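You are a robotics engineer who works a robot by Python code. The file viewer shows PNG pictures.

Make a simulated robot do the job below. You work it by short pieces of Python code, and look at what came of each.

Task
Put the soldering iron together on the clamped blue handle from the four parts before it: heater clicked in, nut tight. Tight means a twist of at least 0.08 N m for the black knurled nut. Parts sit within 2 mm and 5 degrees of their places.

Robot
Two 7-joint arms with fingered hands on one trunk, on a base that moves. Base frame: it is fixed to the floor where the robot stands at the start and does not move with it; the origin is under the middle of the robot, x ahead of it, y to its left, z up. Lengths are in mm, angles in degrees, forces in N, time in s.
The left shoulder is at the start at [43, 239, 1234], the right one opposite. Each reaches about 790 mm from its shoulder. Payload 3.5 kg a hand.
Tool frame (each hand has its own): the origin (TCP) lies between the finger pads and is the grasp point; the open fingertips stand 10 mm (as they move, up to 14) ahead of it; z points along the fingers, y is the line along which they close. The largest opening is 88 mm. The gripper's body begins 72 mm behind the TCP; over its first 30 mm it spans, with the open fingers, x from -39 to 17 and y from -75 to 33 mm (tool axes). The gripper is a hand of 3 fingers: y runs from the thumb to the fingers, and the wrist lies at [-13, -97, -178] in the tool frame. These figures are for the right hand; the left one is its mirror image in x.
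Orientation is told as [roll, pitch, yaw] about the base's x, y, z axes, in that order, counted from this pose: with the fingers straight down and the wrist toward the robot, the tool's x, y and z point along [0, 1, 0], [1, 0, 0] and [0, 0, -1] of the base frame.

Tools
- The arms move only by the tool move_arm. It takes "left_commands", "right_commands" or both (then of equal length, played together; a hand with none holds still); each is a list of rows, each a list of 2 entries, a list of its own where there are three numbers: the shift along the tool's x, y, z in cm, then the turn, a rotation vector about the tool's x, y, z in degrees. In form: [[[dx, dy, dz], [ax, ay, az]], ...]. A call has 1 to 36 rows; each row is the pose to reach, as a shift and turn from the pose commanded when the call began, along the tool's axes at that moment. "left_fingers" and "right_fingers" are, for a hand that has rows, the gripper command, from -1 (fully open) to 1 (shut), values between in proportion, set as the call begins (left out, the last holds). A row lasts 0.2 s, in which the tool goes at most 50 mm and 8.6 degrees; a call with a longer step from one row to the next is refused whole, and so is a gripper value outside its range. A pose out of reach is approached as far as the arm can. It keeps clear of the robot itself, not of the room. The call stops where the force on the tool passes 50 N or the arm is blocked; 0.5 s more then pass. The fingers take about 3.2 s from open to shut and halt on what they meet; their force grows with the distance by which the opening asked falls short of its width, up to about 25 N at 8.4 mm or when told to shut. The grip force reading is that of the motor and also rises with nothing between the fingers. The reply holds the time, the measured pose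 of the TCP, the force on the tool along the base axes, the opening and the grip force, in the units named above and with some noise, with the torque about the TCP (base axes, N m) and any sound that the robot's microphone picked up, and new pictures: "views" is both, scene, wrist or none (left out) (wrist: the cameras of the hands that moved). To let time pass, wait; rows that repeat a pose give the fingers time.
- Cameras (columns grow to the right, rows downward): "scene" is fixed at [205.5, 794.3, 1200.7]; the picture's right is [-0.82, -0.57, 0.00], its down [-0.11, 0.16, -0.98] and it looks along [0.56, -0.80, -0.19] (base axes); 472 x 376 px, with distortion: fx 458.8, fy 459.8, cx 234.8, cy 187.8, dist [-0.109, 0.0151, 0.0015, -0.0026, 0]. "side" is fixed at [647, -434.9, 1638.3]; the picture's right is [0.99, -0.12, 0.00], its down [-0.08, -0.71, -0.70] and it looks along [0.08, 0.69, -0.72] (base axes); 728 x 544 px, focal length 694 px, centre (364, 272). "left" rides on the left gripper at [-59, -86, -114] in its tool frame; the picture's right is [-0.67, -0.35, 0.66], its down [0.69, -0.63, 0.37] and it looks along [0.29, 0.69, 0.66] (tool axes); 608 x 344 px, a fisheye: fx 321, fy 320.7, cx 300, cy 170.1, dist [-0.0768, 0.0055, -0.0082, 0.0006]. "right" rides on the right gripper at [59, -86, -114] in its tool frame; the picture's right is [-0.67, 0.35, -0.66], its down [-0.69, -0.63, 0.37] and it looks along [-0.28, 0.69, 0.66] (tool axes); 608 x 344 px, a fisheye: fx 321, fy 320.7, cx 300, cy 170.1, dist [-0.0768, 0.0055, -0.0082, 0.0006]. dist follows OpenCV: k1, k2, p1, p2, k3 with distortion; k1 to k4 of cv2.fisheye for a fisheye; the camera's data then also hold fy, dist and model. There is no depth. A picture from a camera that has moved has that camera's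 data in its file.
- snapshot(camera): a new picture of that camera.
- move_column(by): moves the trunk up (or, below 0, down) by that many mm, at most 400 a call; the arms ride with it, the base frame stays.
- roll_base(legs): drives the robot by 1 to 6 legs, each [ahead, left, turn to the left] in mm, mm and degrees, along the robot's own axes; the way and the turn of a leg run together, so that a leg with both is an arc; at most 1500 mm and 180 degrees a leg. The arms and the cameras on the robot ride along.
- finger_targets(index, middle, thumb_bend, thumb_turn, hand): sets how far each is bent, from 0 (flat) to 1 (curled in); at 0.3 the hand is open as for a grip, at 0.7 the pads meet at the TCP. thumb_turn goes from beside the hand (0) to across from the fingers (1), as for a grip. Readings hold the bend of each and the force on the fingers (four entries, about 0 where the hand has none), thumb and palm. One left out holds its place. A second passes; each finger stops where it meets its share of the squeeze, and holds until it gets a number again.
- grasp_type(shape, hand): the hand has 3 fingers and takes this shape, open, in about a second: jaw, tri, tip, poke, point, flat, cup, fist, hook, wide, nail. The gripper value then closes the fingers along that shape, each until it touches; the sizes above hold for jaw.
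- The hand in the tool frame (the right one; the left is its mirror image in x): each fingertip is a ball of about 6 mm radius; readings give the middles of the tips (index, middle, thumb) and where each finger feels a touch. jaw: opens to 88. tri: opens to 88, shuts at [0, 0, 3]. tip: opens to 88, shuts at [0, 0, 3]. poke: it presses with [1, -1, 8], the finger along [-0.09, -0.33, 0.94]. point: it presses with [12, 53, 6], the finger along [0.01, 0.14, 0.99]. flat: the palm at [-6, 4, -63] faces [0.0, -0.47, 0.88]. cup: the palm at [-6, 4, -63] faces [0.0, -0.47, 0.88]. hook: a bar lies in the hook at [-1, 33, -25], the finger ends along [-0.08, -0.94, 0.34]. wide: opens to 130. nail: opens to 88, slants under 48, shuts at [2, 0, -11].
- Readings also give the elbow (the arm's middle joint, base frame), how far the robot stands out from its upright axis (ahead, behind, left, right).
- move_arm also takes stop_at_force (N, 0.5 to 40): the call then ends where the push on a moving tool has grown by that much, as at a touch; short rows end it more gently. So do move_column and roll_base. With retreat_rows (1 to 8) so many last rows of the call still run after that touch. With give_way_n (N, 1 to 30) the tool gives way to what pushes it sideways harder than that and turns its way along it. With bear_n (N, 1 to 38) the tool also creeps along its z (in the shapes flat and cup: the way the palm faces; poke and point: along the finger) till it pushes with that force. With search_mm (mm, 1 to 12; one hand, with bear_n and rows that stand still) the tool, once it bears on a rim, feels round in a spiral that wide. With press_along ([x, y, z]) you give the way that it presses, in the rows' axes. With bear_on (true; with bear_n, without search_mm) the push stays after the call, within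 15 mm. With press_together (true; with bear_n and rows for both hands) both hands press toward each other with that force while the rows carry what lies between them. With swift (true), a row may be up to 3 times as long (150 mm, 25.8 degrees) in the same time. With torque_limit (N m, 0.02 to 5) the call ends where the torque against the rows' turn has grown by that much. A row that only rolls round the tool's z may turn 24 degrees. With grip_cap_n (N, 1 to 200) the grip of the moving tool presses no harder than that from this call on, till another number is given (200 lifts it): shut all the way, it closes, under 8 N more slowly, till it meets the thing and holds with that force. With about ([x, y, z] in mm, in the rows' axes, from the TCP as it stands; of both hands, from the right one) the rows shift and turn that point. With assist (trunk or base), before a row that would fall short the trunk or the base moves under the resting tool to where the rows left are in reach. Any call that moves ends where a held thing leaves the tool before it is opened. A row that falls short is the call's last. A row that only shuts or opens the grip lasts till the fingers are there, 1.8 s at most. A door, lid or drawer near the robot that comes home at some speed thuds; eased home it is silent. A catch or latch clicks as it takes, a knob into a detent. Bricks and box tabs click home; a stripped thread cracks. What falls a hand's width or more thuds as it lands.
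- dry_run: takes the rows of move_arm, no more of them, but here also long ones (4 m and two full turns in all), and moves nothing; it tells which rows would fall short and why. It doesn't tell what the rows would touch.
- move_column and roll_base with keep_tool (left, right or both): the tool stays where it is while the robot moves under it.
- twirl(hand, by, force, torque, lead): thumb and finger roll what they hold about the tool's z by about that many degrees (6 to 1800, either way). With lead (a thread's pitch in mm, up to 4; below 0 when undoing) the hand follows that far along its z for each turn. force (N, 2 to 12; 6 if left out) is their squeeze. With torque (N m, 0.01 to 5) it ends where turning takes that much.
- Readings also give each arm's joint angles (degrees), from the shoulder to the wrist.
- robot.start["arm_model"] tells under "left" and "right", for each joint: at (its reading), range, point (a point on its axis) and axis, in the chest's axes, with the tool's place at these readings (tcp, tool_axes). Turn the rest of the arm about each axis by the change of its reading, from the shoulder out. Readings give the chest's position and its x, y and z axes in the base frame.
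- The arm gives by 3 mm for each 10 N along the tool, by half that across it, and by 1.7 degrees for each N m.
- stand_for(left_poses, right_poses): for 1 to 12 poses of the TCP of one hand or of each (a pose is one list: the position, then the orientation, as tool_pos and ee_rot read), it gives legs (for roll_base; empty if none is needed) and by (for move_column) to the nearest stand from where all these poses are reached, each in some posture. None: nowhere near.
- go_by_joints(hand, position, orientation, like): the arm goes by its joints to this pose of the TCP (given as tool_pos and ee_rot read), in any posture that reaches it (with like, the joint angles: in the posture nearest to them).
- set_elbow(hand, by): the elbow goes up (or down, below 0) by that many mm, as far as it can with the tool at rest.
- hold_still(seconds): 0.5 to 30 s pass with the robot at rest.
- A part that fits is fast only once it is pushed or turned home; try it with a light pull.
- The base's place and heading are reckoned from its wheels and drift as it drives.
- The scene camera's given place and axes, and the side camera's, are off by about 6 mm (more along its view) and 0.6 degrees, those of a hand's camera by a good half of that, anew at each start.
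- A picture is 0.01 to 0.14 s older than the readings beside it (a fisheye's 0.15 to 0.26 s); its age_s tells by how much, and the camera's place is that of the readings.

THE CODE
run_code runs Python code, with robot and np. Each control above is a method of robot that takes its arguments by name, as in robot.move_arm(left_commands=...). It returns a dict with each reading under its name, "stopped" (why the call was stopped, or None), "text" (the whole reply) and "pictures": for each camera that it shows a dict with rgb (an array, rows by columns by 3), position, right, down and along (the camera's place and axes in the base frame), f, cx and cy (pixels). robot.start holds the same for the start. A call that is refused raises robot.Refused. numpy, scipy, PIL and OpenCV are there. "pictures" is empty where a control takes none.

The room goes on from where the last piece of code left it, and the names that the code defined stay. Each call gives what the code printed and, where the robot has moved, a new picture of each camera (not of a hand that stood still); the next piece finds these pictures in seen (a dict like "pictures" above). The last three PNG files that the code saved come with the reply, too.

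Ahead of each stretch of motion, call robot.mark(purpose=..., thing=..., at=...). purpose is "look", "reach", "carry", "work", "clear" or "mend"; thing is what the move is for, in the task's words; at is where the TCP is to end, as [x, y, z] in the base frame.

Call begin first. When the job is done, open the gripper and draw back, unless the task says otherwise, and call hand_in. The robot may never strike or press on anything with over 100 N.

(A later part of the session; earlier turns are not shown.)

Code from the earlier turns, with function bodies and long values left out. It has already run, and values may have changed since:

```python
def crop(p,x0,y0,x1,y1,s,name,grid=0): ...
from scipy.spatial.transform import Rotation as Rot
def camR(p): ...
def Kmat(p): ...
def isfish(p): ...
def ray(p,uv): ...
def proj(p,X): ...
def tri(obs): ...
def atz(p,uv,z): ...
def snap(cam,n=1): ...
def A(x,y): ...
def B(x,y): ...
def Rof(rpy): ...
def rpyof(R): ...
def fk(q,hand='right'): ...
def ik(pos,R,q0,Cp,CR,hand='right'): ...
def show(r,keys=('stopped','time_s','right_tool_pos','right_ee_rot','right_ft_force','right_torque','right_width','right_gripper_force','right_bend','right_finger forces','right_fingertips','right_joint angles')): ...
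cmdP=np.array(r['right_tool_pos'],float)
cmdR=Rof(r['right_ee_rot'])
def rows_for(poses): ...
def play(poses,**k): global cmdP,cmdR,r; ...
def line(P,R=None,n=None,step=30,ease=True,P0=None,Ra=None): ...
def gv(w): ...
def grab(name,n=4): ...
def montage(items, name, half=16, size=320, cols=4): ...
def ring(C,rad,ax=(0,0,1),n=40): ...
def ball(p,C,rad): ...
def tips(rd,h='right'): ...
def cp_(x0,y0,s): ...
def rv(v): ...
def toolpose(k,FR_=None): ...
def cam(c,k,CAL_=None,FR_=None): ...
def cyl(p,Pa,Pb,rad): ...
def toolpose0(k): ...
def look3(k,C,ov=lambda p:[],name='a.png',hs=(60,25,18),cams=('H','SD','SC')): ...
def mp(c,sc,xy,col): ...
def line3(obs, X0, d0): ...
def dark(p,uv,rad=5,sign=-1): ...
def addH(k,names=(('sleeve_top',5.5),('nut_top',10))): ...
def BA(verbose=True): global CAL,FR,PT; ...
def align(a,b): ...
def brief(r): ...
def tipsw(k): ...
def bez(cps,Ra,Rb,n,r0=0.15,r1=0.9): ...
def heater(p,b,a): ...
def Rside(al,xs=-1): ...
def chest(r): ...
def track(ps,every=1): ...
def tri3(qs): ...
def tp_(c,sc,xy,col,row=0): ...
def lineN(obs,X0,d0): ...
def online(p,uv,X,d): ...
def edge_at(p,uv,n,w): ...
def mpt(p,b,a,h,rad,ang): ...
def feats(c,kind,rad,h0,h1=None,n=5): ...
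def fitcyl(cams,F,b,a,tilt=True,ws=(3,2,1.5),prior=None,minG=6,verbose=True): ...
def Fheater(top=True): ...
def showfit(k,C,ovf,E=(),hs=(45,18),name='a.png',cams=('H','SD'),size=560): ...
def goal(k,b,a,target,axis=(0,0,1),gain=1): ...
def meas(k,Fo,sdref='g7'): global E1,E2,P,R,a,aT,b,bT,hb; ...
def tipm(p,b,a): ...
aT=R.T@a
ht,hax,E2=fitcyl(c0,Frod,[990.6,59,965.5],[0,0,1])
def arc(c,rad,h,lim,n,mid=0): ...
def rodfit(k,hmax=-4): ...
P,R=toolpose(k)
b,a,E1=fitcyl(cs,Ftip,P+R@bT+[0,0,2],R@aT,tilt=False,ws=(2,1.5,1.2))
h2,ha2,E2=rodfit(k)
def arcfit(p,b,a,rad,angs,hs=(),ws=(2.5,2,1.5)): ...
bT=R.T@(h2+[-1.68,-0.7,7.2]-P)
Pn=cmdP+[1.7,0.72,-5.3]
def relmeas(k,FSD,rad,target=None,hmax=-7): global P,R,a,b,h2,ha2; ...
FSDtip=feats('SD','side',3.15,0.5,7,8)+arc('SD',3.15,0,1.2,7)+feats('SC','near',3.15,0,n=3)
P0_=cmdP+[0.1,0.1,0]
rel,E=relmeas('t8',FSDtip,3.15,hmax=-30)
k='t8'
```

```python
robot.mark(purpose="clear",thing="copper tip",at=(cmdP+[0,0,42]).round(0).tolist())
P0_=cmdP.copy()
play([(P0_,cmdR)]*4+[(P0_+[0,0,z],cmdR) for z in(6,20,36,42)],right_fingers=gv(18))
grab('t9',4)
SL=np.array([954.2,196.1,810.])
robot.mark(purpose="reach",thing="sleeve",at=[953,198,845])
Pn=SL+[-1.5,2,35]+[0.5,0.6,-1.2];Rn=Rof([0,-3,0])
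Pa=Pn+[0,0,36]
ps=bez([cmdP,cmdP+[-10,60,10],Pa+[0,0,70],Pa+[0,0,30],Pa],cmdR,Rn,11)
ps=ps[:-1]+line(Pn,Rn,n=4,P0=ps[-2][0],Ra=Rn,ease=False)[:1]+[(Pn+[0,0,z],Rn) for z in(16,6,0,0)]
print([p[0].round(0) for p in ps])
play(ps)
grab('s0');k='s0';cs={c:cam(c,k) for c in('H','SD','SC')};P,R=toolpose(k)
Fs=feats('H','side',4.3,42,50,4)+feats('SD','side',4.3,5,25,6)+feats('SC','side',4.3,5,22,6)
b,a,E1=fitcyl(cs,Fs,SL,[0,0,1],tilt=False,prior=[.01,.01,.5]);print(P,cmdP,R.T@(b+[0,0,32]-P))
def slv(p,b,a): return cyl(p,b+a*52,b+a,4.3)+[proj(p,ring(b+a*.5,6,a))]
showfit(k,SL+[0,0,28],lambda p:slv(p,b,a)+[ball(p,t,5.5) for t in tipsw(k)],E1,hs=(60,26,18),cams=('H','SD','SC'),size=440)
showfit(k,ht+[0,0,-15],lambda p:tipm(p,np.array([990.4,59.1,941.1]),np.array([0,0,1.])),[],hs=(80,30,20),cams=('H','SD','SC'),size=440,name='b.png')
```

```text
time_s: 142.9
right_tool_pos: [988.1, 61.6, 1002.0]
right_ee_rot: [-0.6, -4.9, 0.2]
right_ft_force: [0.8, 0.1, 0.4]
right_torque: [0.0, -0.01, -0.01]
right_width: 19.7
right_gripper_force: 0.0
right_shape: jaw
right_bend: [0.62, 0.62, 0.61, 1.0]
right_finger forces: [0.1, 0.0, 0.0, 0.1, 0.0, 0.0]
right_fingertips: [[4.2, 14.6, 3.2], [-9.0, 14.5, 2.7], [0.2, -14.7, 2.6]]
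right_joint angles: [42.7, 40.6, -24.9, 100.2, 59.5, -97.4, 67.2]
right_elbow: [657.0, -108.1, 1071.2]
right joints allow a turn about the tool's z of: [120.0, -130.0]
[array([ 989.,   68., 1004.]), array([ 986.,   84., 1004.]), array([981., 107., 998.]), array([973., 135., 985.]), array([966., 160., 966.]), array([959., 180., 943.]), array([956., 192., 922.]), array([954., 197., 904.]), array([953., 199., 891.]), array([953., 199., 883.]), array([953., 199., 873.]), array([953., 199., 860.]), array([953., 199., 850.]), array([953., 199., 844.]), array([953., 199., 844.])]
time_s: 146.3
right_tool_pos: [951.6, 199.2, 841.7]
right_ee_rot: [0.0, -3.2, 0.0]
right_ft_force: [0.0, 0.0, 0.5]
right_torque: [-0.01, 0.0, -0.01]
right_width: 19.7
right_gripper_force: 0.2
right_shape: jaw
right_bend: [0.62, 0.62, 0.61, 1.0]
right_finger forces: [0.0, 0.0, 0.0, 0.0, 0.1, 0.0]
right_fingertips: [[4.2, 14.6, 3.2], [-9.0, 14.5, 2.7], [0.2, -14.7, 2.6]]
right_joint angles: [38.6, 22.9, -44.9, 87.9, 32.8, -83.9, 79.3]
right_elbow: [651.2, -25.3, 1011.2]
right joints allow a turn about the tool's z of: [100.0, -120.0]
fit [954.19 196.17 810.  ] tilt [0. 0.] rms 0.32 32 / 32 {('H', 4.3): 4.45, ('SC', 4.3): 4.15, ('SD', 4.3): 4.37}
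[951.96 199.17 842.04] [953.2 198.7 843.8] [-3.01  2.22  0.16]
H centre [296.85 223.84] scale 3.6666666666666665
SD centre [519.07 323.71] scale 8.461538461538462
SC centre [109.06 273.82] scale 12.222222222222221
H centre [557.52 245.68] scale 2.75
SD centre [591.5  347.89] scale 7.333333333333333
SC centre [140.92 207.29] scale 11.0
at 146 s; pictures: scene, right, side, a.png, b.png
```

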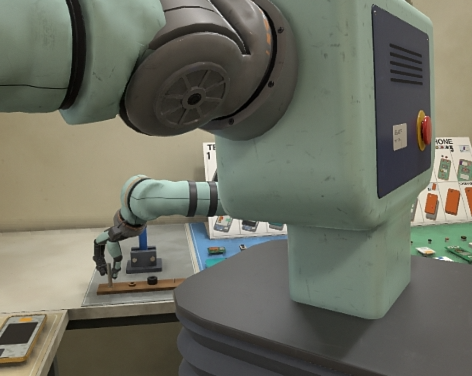

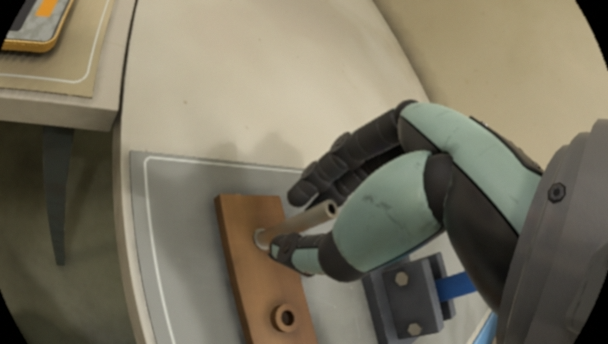

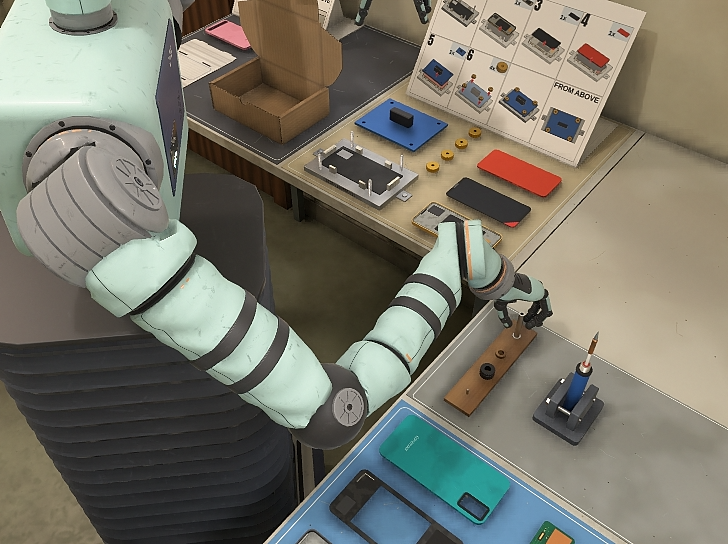

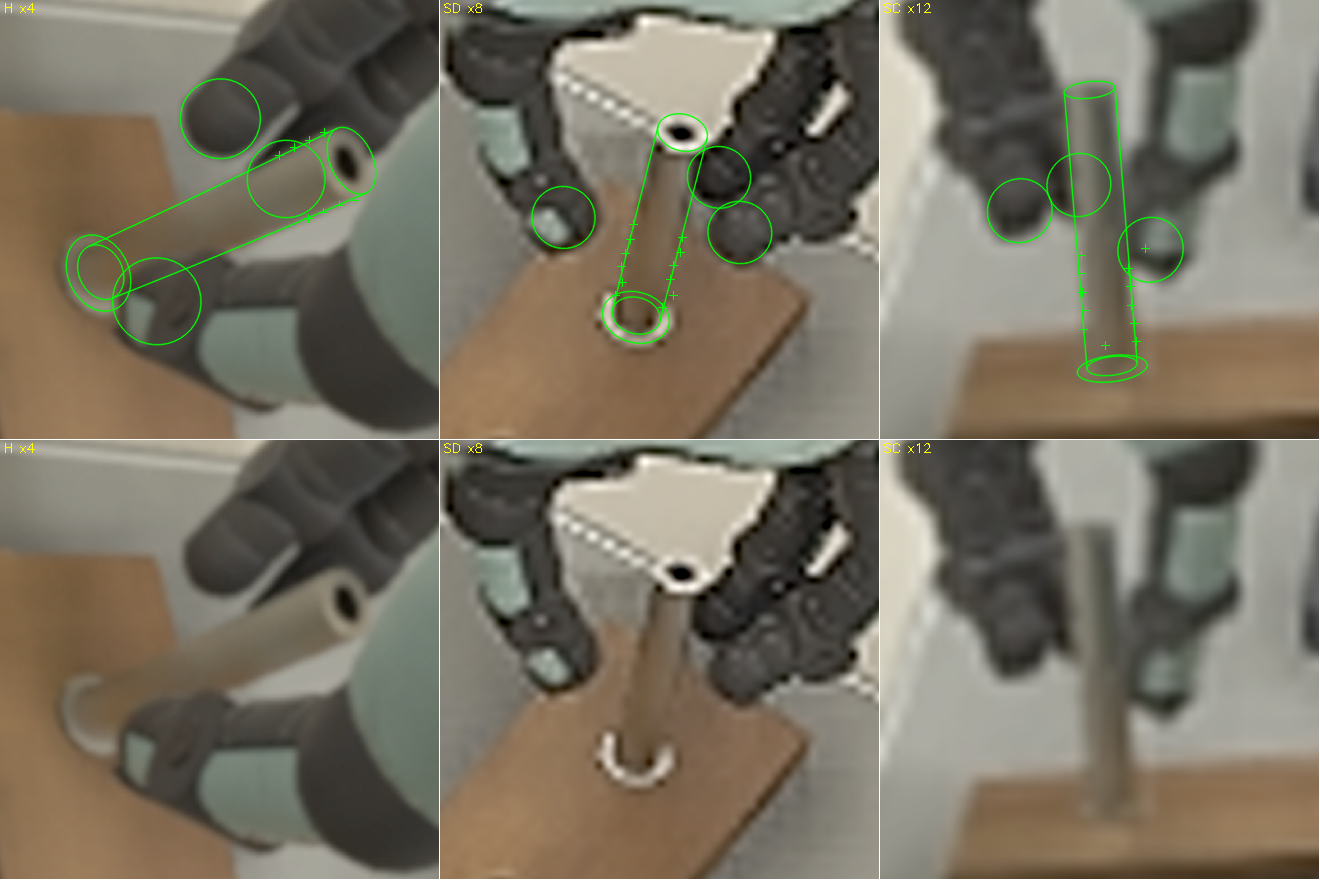

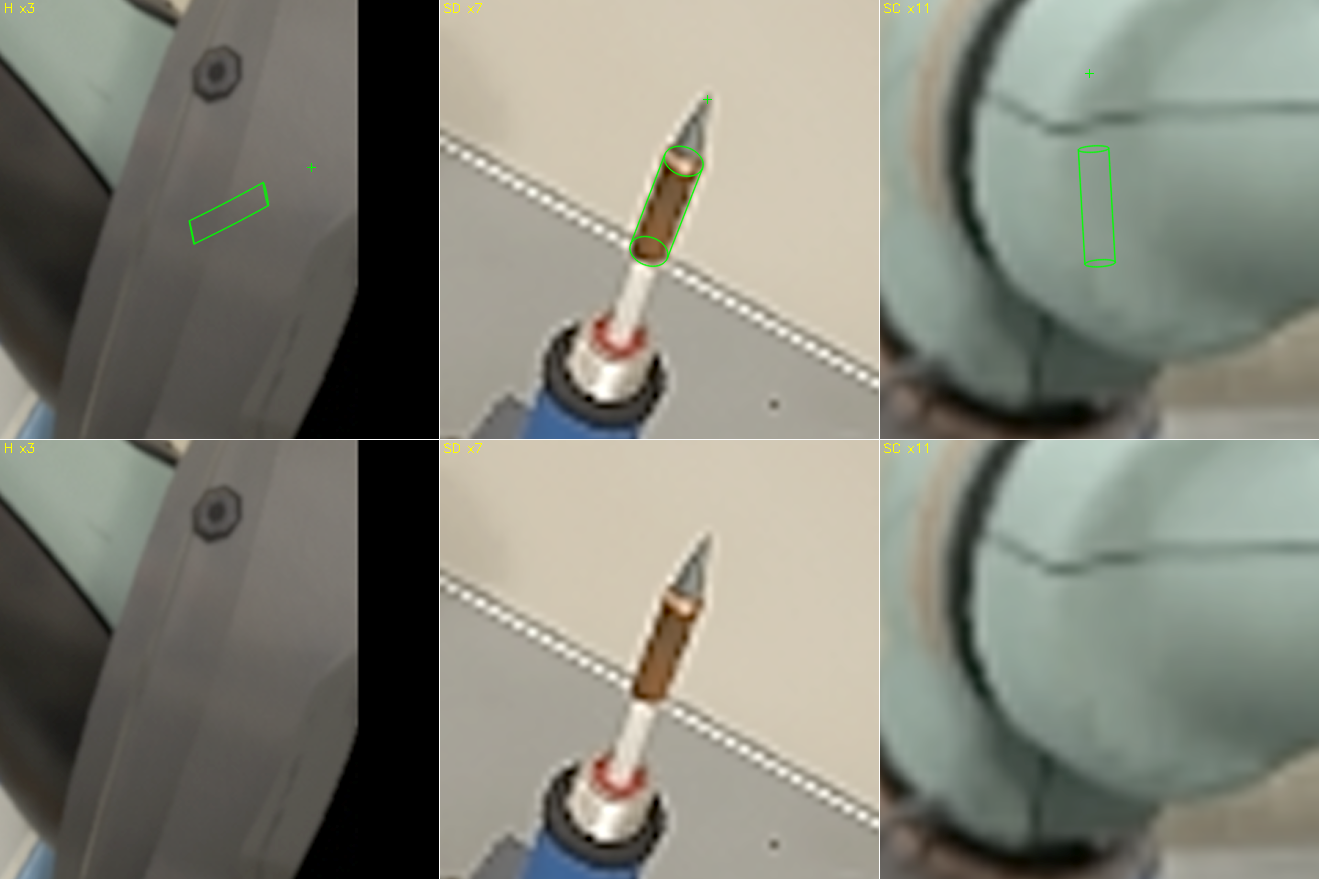

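```python
Pn=cmdP+[0.6,-1.0,1.0]
play([(Pn,cmdR)]*2,right_fingers=gv(14))
r=robot.finger_targets(index=0.696,middle=0.696,thumb_bend=0.703,hand='right');brief(r)
r=robot.hold_still(seconds=0.5);brief(r)
grab('s1');k='s1'
showfit(k,SL+[0,0,28],lambda p:slv(p,b,a),[],hs=(60,26,18),cams=('H','SD','SC'),size=440)
```

```text
time_s: 147.1
right_tool_pos: [953.3, 198.3, 843.9]
right_ee_rot: [0.0, -3.2, 0.0]
right_ft_force: [-0.5, -0.3, 0.8]
right_torque: [0.0, 0.0, -0.02]
right_width: 13.7
right_gripper_force: 0.1
right_shape: jaw
right_bend: [0.64, 0.63, 0.63, 1.0]
right_finger forces: [0.1, 0.0, 0.0, 0.0, 0.1, 0.0]
right_fingertips: [[5.0, 12.6, 2.9], [-8.5, 12.7, 3.1], [-0.4, -12.9, 1.9]]
right_joint angles: [38.8, 22.9, -44.8, 87.8, 33.0, -83.8, 79.1]
right_elbow: [649.0, -25.5, 1010.3]
right joints allow a turn about the tool's z of: [100.0, -120.0]
right_tool_pos: [953.2, 198.4, 843.9]
right_ee_rot: [0.0, -3.2, 0.0]
right_ft_force: [-0.7, 0.4, -0.3]
right_mean force: [-0.09, -0.01, -0.02]
right_torque: [0.04, 0.03, -0.02]
right_width: 0.0
right_gripper_force: 3.5
right_shape: fingers
right_bend: [0.69, 0.7, 0.7, 1.0]
right_finger forces: [1.6, 1.6, 0.0, 0.0, 2.9, 0.1]
right_fingertips: [[5.2, 7.1, 2.7], [-9.9, 6.7, 3.5], [0.8, -7.2, 3.1]]
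right_touch: [[1.7, 4.1, 2.6], [-6.5, 5.0, 3.0], [-0.9, -2.2, 3.6]]
right_tool_pos: [953.3, 198.4, 843.9]
right_ee_rot: [0.0, -3.2, 0.0]
right_ft_force: [0.4, 0.1, 0.6]
right_mean force: [0.26, -0.04, 0.03]
right_torque: [0.0, 0.0, -0.01]
right_width: 0.1
right_gripper_force: 4.3
right_shape: fingers
right_bend: [0.7, 0.7, 0.69, 1.0]
right_finger forces: [2.5, 3.5, 0.1, 0.0, 3.1, 0.0]
right_fingertips: [[4.9, 5.6, 3.7], [-9.0, 6.2, 3.2], [-0.9, -7.4, 2.1]]
right_touch: [[1.1, 4.1, 3.5], [-5.8, 3.8, 3.0], [-1.2, -2.7, 2.8]]
H centre [292.65 226.54] scale 3.6666666666666665
SD centre [519.07 323.71] scale 8.461538461538462
SC centre [109.06 273.82] scale 12.222222222222221
at 149 s; pictures: scene, right, side, a.png
```

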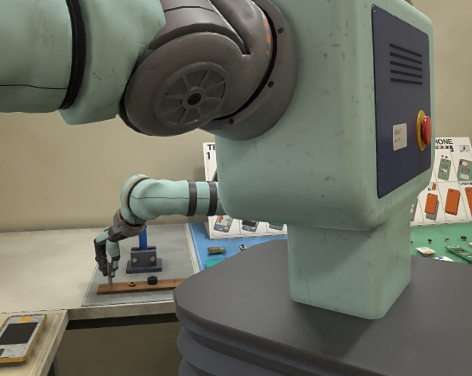

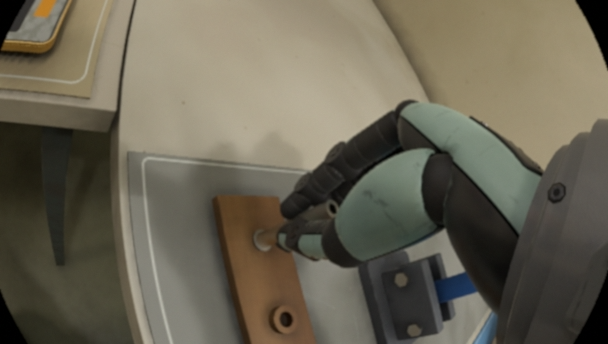

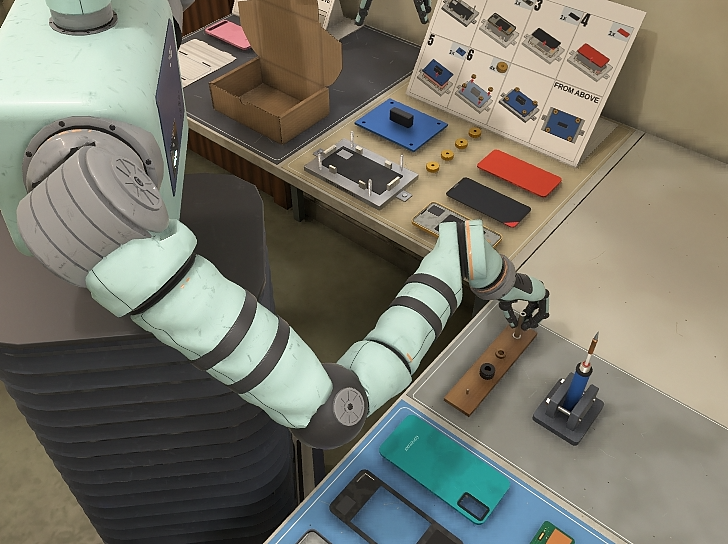

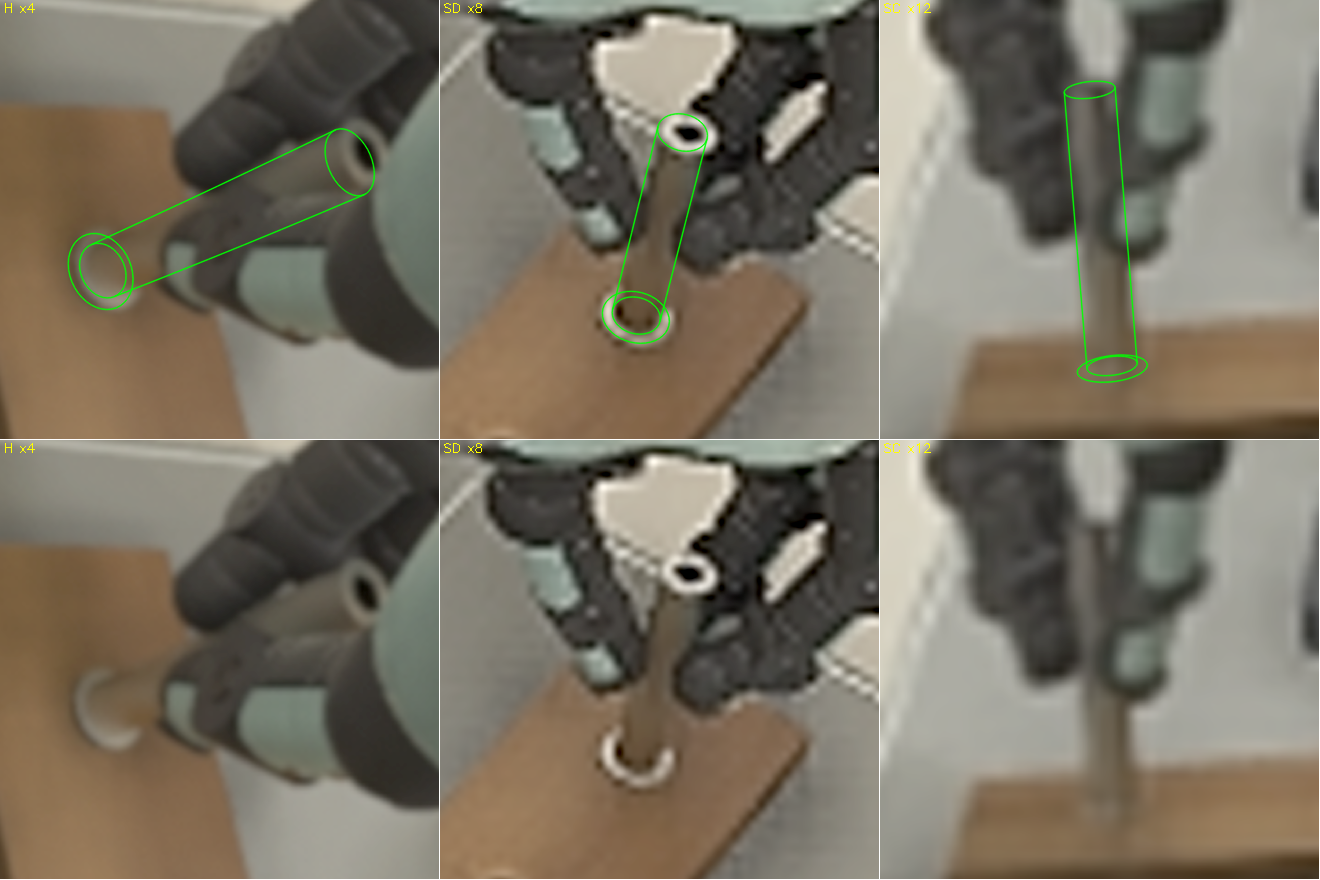

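```python
k='s1';P,R=toolpose(k);a=np.array([0.02,-0.01,1]);a/=np.linalg.norm(a);b=SL+[0,0,0.5];bT=R.T@(b-P);aT=R.T@a
AX=np.array([990.4,59.1,0]);APEX=AX+[0,0,983]
Pn,Rn=goal(k,b,a,APEX+[0,0,5]);Pn+=[0.5,0,0.5]
robot.mark(purpose="carry",thing="sleeve",at=[989,61,951])
P0_=cmdP.copy();P1=P0_+[0,0,32]
ps=[(P0_+[0,0,z],cmdR) for z in(3,10,20,32)]
cps=np.array([P1,P1+[0,0,150],Pn+[-8,30,30],Pn])
from math import comb
for i in range(1,13):
    t=i/12;s=0.45*t+2.1*t*t-1.55*t**3
    ps.append((sum(comb(3,j)*s**j*(1-s)**(3-j)*cps[j] for j in range(4)),cmdR@Rot.from_rotvec(Rot.from_matrix(cmdR.T@Rn).as_rotvec()*s).as_matrix()))
print([p[0].round(0) for p in ps])
play(ps+ps[-1:]*2)
grab('s2',5);k='s2';P,R=toolpose(k);cs={c:cam(c,k) for c in('H','SD','SC')}
Fsl=feats('H','side',4.3,6,14,4)+arc('H',6,0.3,1.4,9)+feats('SD','side',4.3,6,18,7)+feats('SD','all',2.4,52,n=8)+feats('SC','side',4.3,5,20,4)
Fon=lambda:feats('H','side',3.15,2,22,8)+feats('SD','side',3.15,2,22,8)+arc('SD',3.15,0,1.2,5)
b,a,E1=fitcyl(cs,Fsl,P+R@bT,R@aT)
tb,ta,E2=fitcyl(cs,Fon(),AX+[0,0,941.1],[0,0,1],tilt=False);print('REL',b-tb-[0,0,42])
showfit(k,APEX+[0,0,5],lambda p:slv(p,b,a)+tipm(p,tb,ta),[],hs=(75,32,24),cams=('H','SD','SC'),size=440)
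```

```text
[array([954., 198., 848.]), array([954., 198., 855.]), array([954., 198., 865.]), array([954., 198., 877.]), array([954., 197., 899.]), array([955., 193., 928.]), array([957., 184., 958.]), array([961., 170., 986.]), array([ 966.,  151., 1009.]), array([ 972.,  130., 1024.]), array([ 977.,  109., 1032.]), array([ 982.,   91., 1034.]), array([ 986.,   77., 1032.]), array([ 988.,   68., 1028.]), array([ 989.,   63., 1024.]), array([ 990.,   61., 1023.])]
time_s: 152.8
right_tool_pos: [990.1, 60.4, 1020.7]
right_ee_rot: [-0.3, -4.0, 0.2]
right_ft_force: [-0.5, -0.2, 0.0]
right_mean force: [-0.48, -0.22, -0.17]
right_torque: [-0.03, -0.02, -0.04]
right_width: 0.9
right_gripper_force: 2.5
right_shape: fingers
right_bend: [0.66, 0.68, 0.7, 1.0]
right_finger forces: [1.0, 1.4, 0.1, 0.0, 2.0, 0.0]
right_fingertips: [[6.0, 9.4, 4.0], [-10.5, 8.0, 3.5], [0.5, -6.1, 3.1]]
right_touch: [[1.7, 6.0, 3.3], [-5.6, 5.6, 3.8], [-0.8, -1.0, 2.9]]
right_joint angles: [44.0, 39.1, -21.5, 100.1, 62.6, -102.7, 67.0]
right_elbow: [664.7, -104.5, 1074.2]
right joints allow a turn about the tool's z of: [120.0, -130.0]
fit [990.33  56.64 988.17] tilt [4.12 4.16] rms 0.37 46 / 47 {('H', 4.3): 4.09, ('H', 6): 5.95, ('SC', 4.3): 3.82, ('SD', 2.4): 2.22, ('SD', 4.3): 4.29}
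fit [990.53  59.36 941.14] tilt [0. 0.] rms 0.09 37 / 37 {('H', 3.15): 2.81, ('SD', 3.15): 2.99}
REL [-0.19 -2.72  5.03]
H centre [258.13 239.66] scale 2.933333333333333
SD centre [598.98 328.6 ] scale 6.875
SC centre [139.77 191.62] scale 9.166666666666666
at 153 s; pictures: scene, right, side, a.png
```

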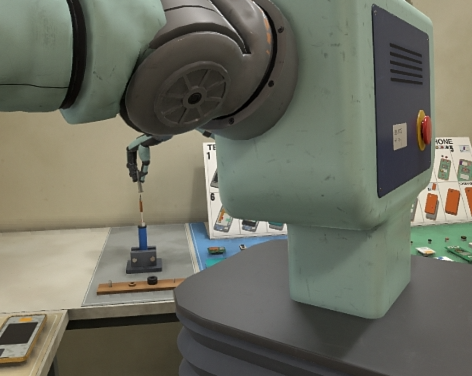

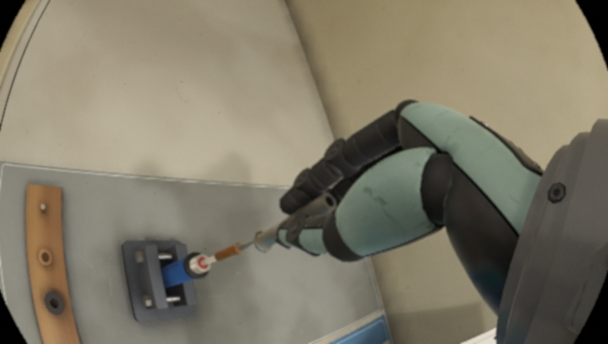

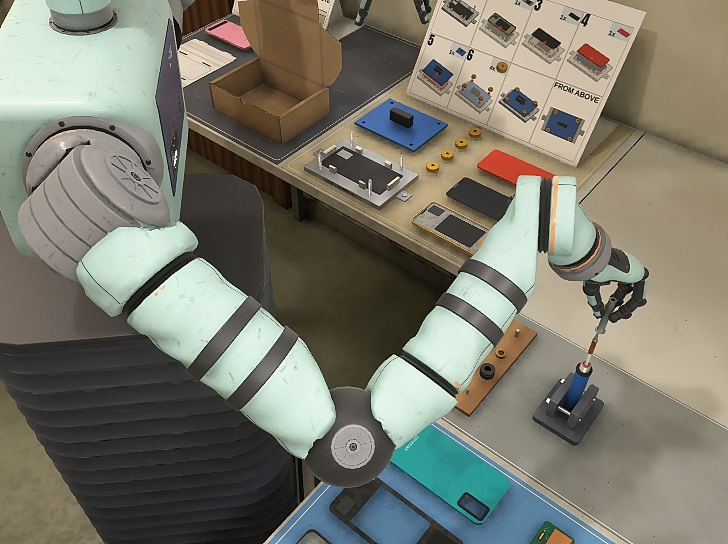

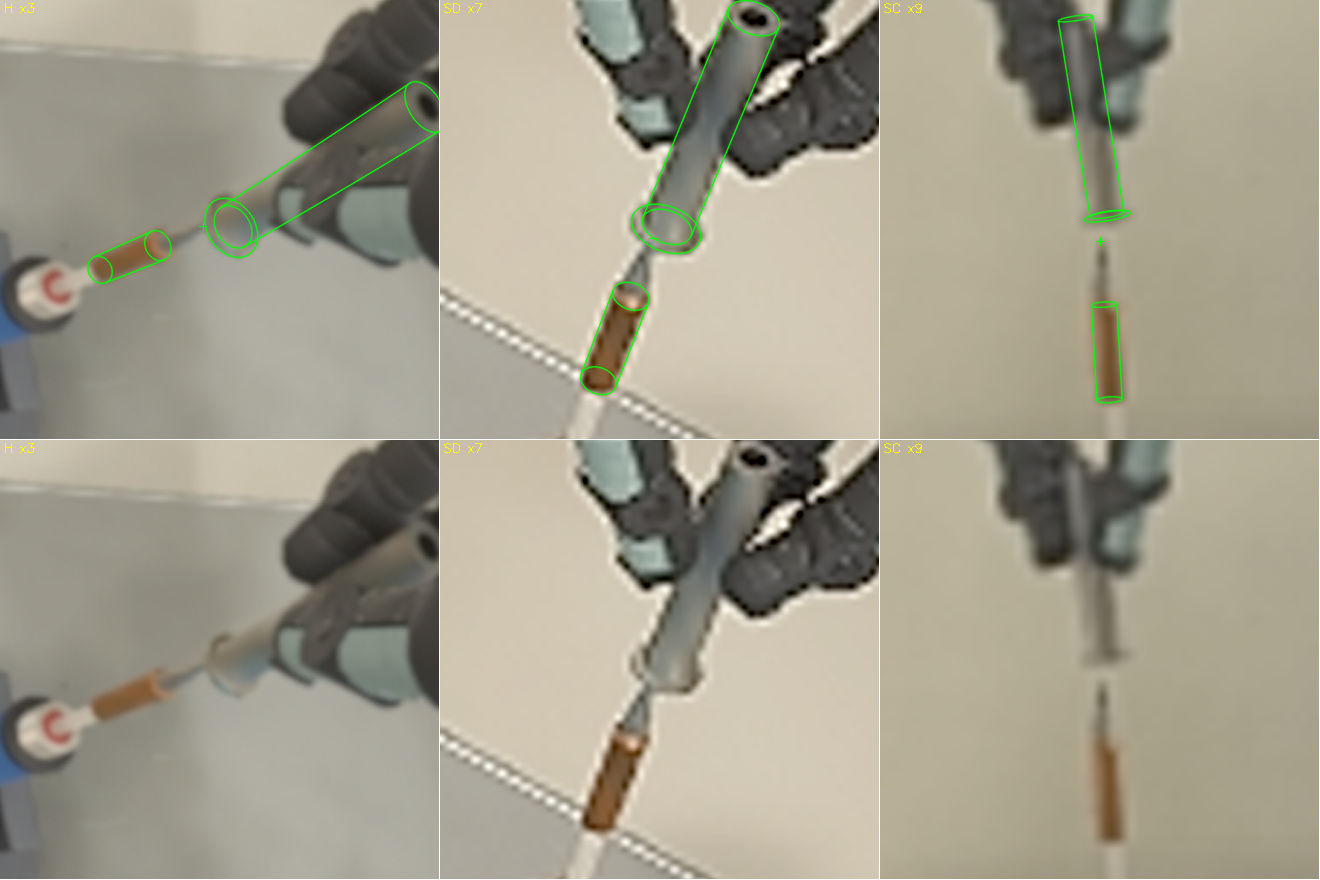

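```python
bT=R.T@(b-P);aT=R.T@a
Pn,Rn=goal(k,b,a,tb+[0,0,44])
play(line(Pn,Rn,n=2)+[(Pn+[0,0,-z],Rn) for z in(4,10,14,14,14)],stop_at_force=2.5)
def slmeas(k,vis=True):
    global P,R,b,a,tb,bT,aT
    grab(k,5);P,R=toolpose(k);cs={c:cam(c,k) for c in('H','SD','SC')}
    b,a,E1=fitcyl(cs,Fsl,P+R@bT,R@aT)
    if vis:
        cs['SD']=cam('SD','s2')
        tb,ta,E2=fitcyl(cs,feats('H','side',3.15,1,17,8)+feats('SD','side',3.15,2,22,8)+arc('SD',3.15,0,1.2,5),AX+[0,0,941.1],[0,0,1],tilt=False)
    bT=R.T@(b-P);aT=R.T@a;print('REL shoulder',b-tb-[0,0,25],bT)
    showfit(k,b+[0,0,5],lambda p:slv(p,b,a)+tipm(p,tb,np.array([0,0,1.])),[],hs=(60,30,22),cams=('H','SD','SC'),size=440)
slmeas('s3');k='s3'
```

```text
time_s: 154.4
right_tool_pos: [987.9, 61.5, 1004.0]
right_ee_rot: [3.5, -8.1, -0.1]
right_ft_force: [0.0, -1.1, 0.3]
right_mean force: [-0.25, -0.21, -0.72]
right_torque: [0.02, -0.02, -0.02]
right_width: 0.9
right_gripper_force: 2.0
right_shape: fingers
right_bend: [0.66, 0.68, 0.7, 1.0]
right_finger forces: [1.0, 1.4, 0.0, 0.1, 2.0, 0.0]
right_fingertips: [[6.0, 9.4, 4.0], [-10.5, 8.0, 3.5], [0.5, -6.1, 3.1]]
right_touch: [[1.5, 5.6, 2.8], [-5.9, 6.6, 3.8], [-1.1, -0.2, 2.6]]
right_joint angles: [38.6, 39.1, -20.3, 102.4, 56.6, -93.0, 64.5]
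right_elbow: [644.3, -107.3, 1056.6]
right joints allow a turn about the tool's z of: [130.0, -150.0]
fit [991.49  59.62 971.9 ] tilt [-1.23  1.01] rms 0.41 45 / 47 {('H', 4.3): 3.99, ('H', 6): 6.85, ('SC', 4.3): 4.21, ('SD', 2.4): 3.51, ('SD', 4.3): 4.23}
fit [990.72  59.64 940.75] tilt [0. 0.] rms 0.07 37 / 37 {('H', 3.15): 2.92, ('SD', 3.15): 2.99}
REL shoulder [ 0.77 -0.02  6.16] [-4.48 -0.6  32.51]
H centre [269.23 238.42] scale 3.6666666666666665
SD centre [597.48 333.91] scale 7.333333333333333
SC centre [139.55 196.26] scale 10.0
at 154 s; pictures: scene, right, side, a.png
```

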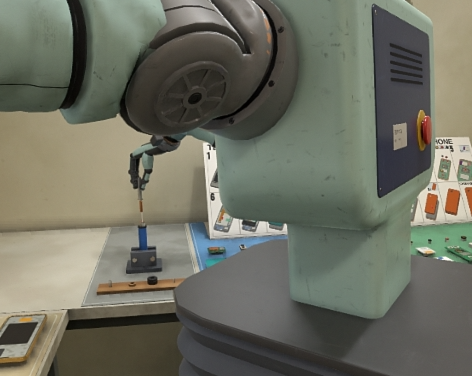

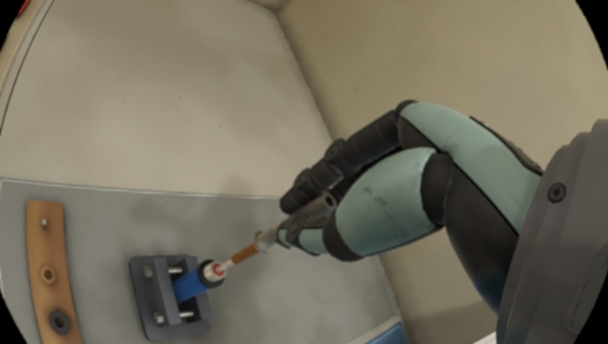

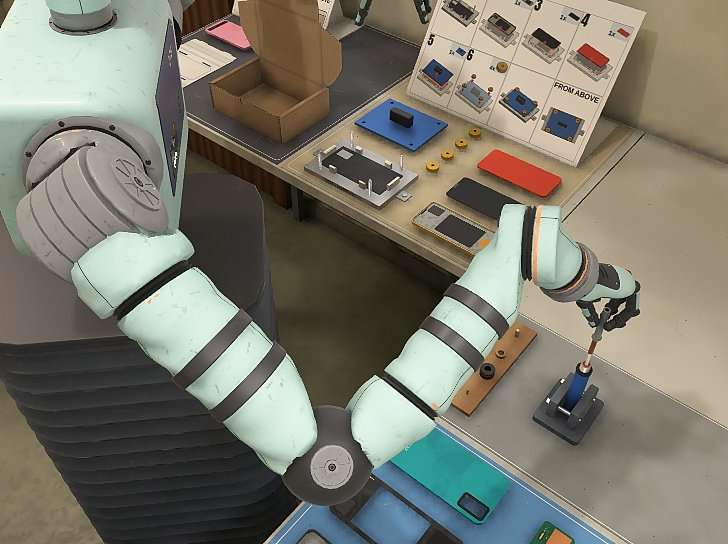

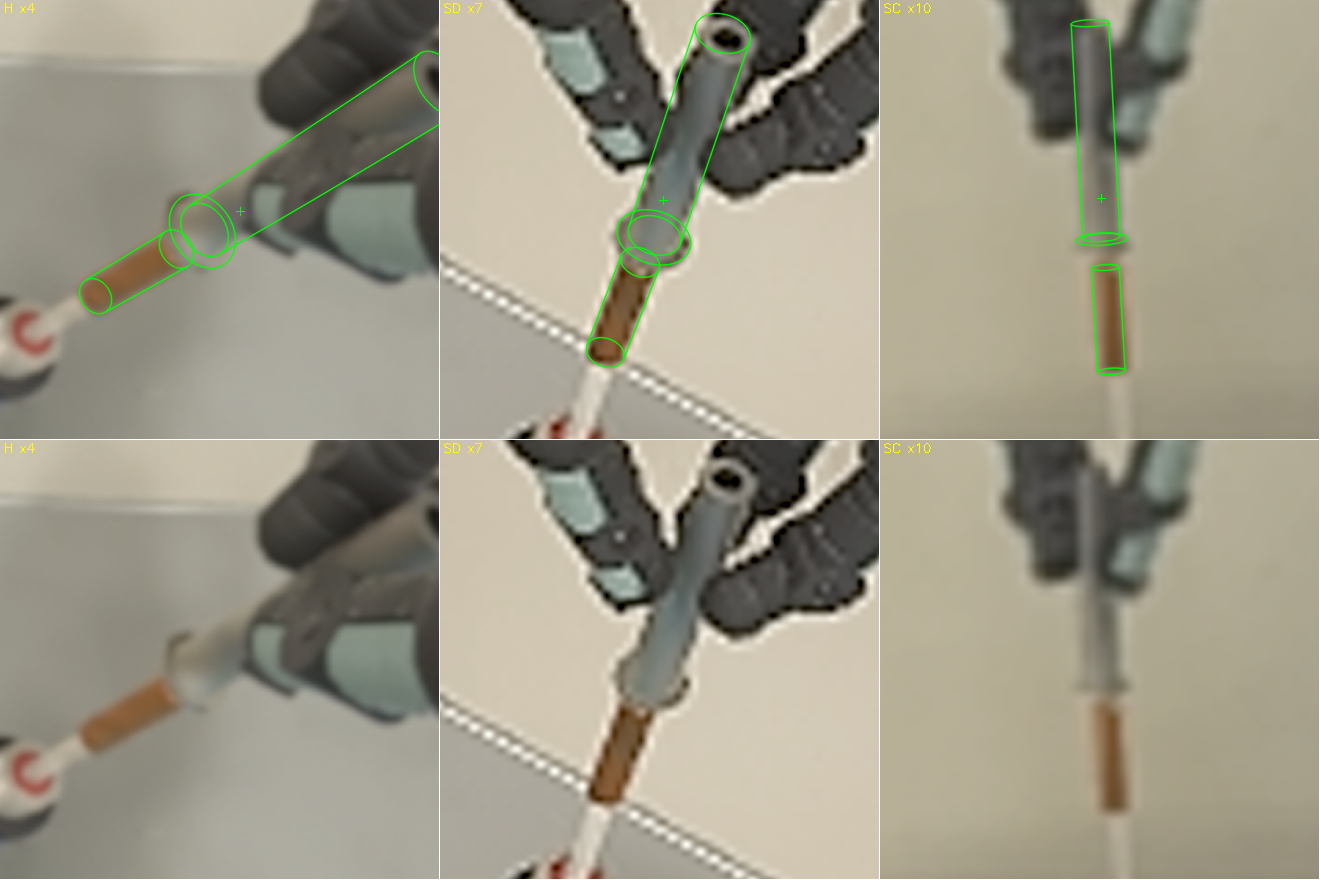

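```python
P0_=cmdP+[-0.45,0,0]
play([(P0_+[0,0,-z],cmdR) for z in(2,3.5,5,6.5,8,10,10)],stop_at_force=1.8)
grab('s4',3);k='s4';P,R=toolpose(k)
showfit(k,P+R@bT+[0,0,5],lambda p:slv(p,P+R@bT,R@aT),[],hs=(60,30,22),cams=('H','SD','SC'),size=440)
```

```text
time_s: 156.0
right_tool_pos: [986.7, 60.4, 996.1]
right_ee_rot: [3.5, -8.1, -0.1]
right_ft_force: [0.7, -0.5, 0.1]
right_torque: [-0.01, -0.03, 0.0]
right_width: 0.9
right_gripper_force: 2.4
right_shape: fingers
right_bend: [0.66, 0.68, 0.7, 1.0]
right_finger forces: [0.9, 1.4, 0.0, 0.0, 2.0, 0.0]
right_fingertips: [[6.0, 9.4, 4.0], [-10.5, 8.0, 3.5], [0.5, -6.1, 3.1]]
right_touch: [[2.1, 5.9, 3.2], [-5.0, 5.8, 4.7], [-0.7, -0.9, 3.0]]
right_joint angles: [37.5, 39.0, -20.6, 102.2, 55.3, -91.4, 63.9]
right_elbow: [639.1, -108.8, 1052.1]
right joints allow a turn about the tool's z of: [130.0, -150.0]
H centre [269.24 238.41] scale 3.6666666666666665
SD centre [595.64 338.68] scale 7.333333333333333
SC centre [140.17 199.68] scale 10.0
at 156 s; pictures: scene, right, side, a.png
```

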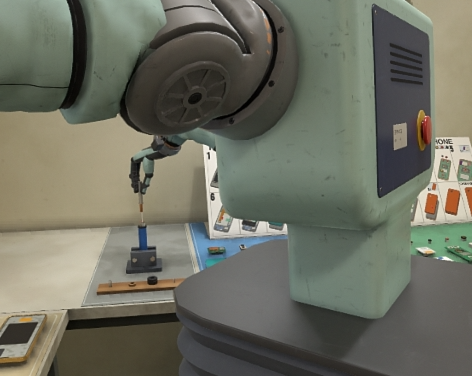

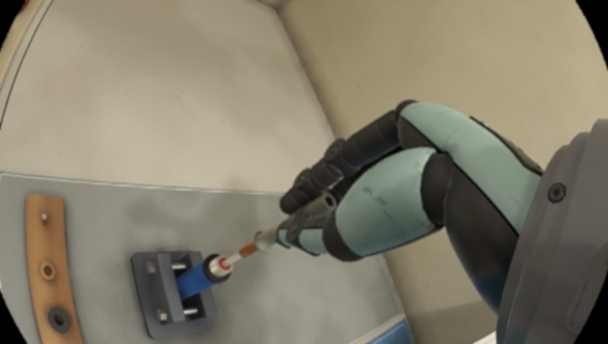

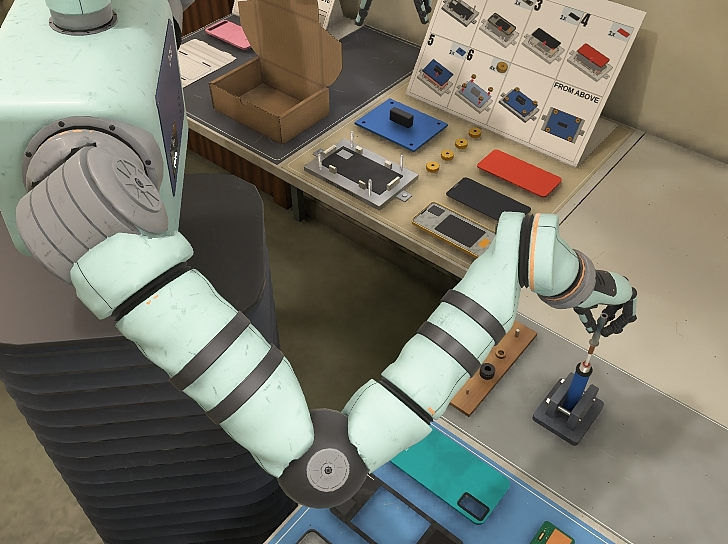

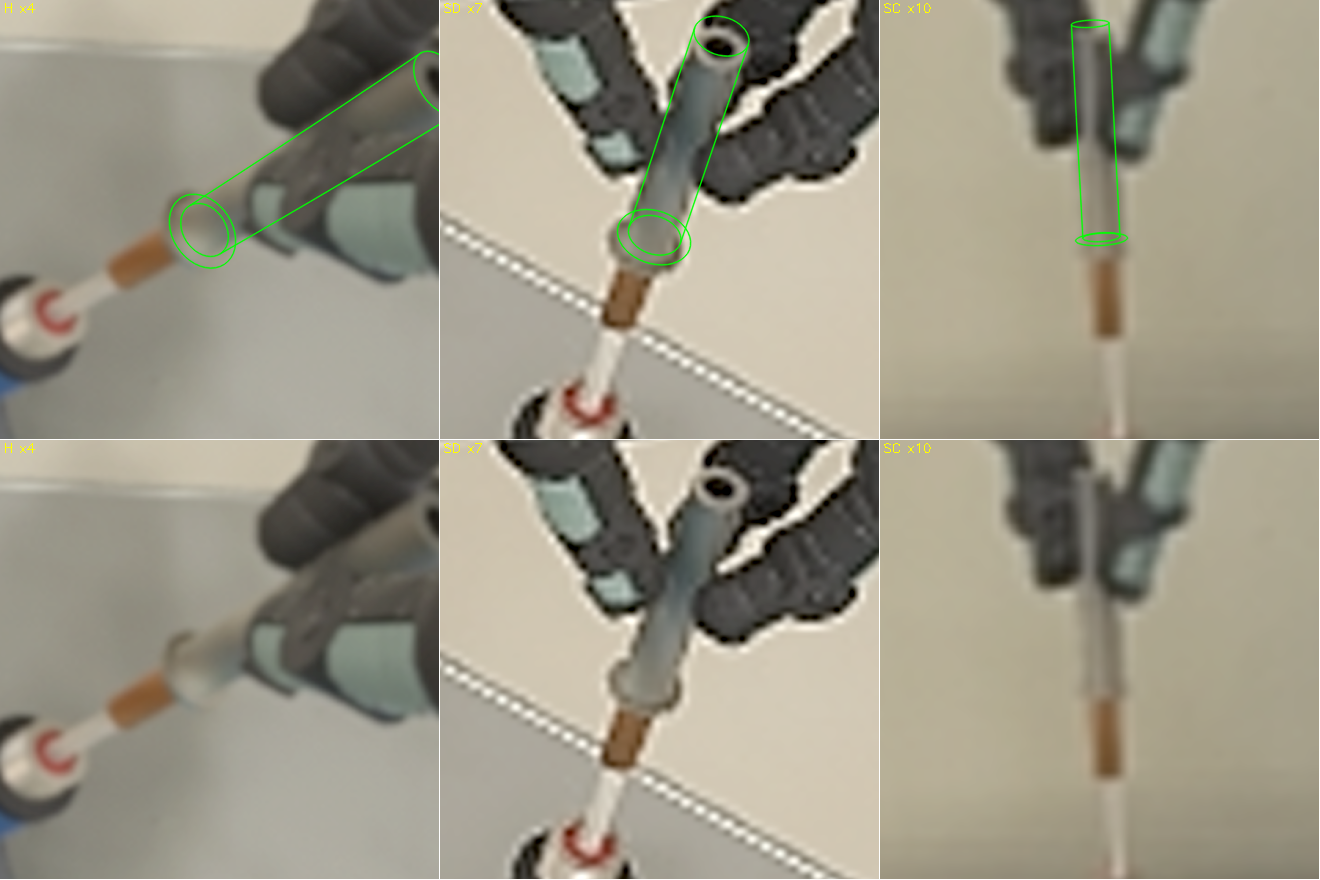

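```python
P0_=cmdP+[0.2,0,0]
play([(P0_+[0,0,-z],cmdR) for z in(4,9,14,19,24,29,34,38,41,43,44.5,46,47)],stop_at_force=2.5)
grab('s5',3);k='s5';P,R=toolpose(k)
showfit(k,AX+[0,0,945],lambda p:slv(p,AX+[0,0,917.3],np.array([0,0,1.])),[],hs=(70,32,22),cams=('H','SD','SC'),size=440)
```

```text
time_s: 159.7
right_tool_pos: [986.7, 62.1, 946.7]
right_ee_rot: [3.5, -8.1, -0.1]
right_ft_force: [2.2, 0.9, 0.5]
right_torque: [0.0, 0.02, 0.0]
right_width: 1.3
right_gripper_force: 3.2
right_shape: fingers
right_bend: [0.69, 0.69, 0.69, 1.0]
right_finger forces: [3.3, 3.1, 0.1, 0.1, 0.4, 0.0]
right_fingertips: [[4.0, 6.9, 2.7], [-10.1, 7.5, 2.7], [-1.0, -8.1, 2.2]]
right_touch: [[0.8, 4.7, 2.8], [-6.6, 4.7, 3.1], [-0.9, -1.5, 3.8]]
right_joint angles: [33.9, 37.2, -22.9, 99.0, 48.5, -83.1, 60.8]
right_elbow: [625.7, -101.3, 1035.4]
right joints allow a turn about the tool's z of: [130.0, -140.0]
stopped in row 13 (right hand): the force on the tool changed by as much as was asked; the commanded pose now lies on the row's line, as far along as the tool got
H centre [300.22 221.11] scale 3.142857142857143
SD centre [590.64 350.21] scale 6.875
SC centre [140.79 209.56] scale 10.0
at 160 s; pictures: scene, right, side, a.png
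```

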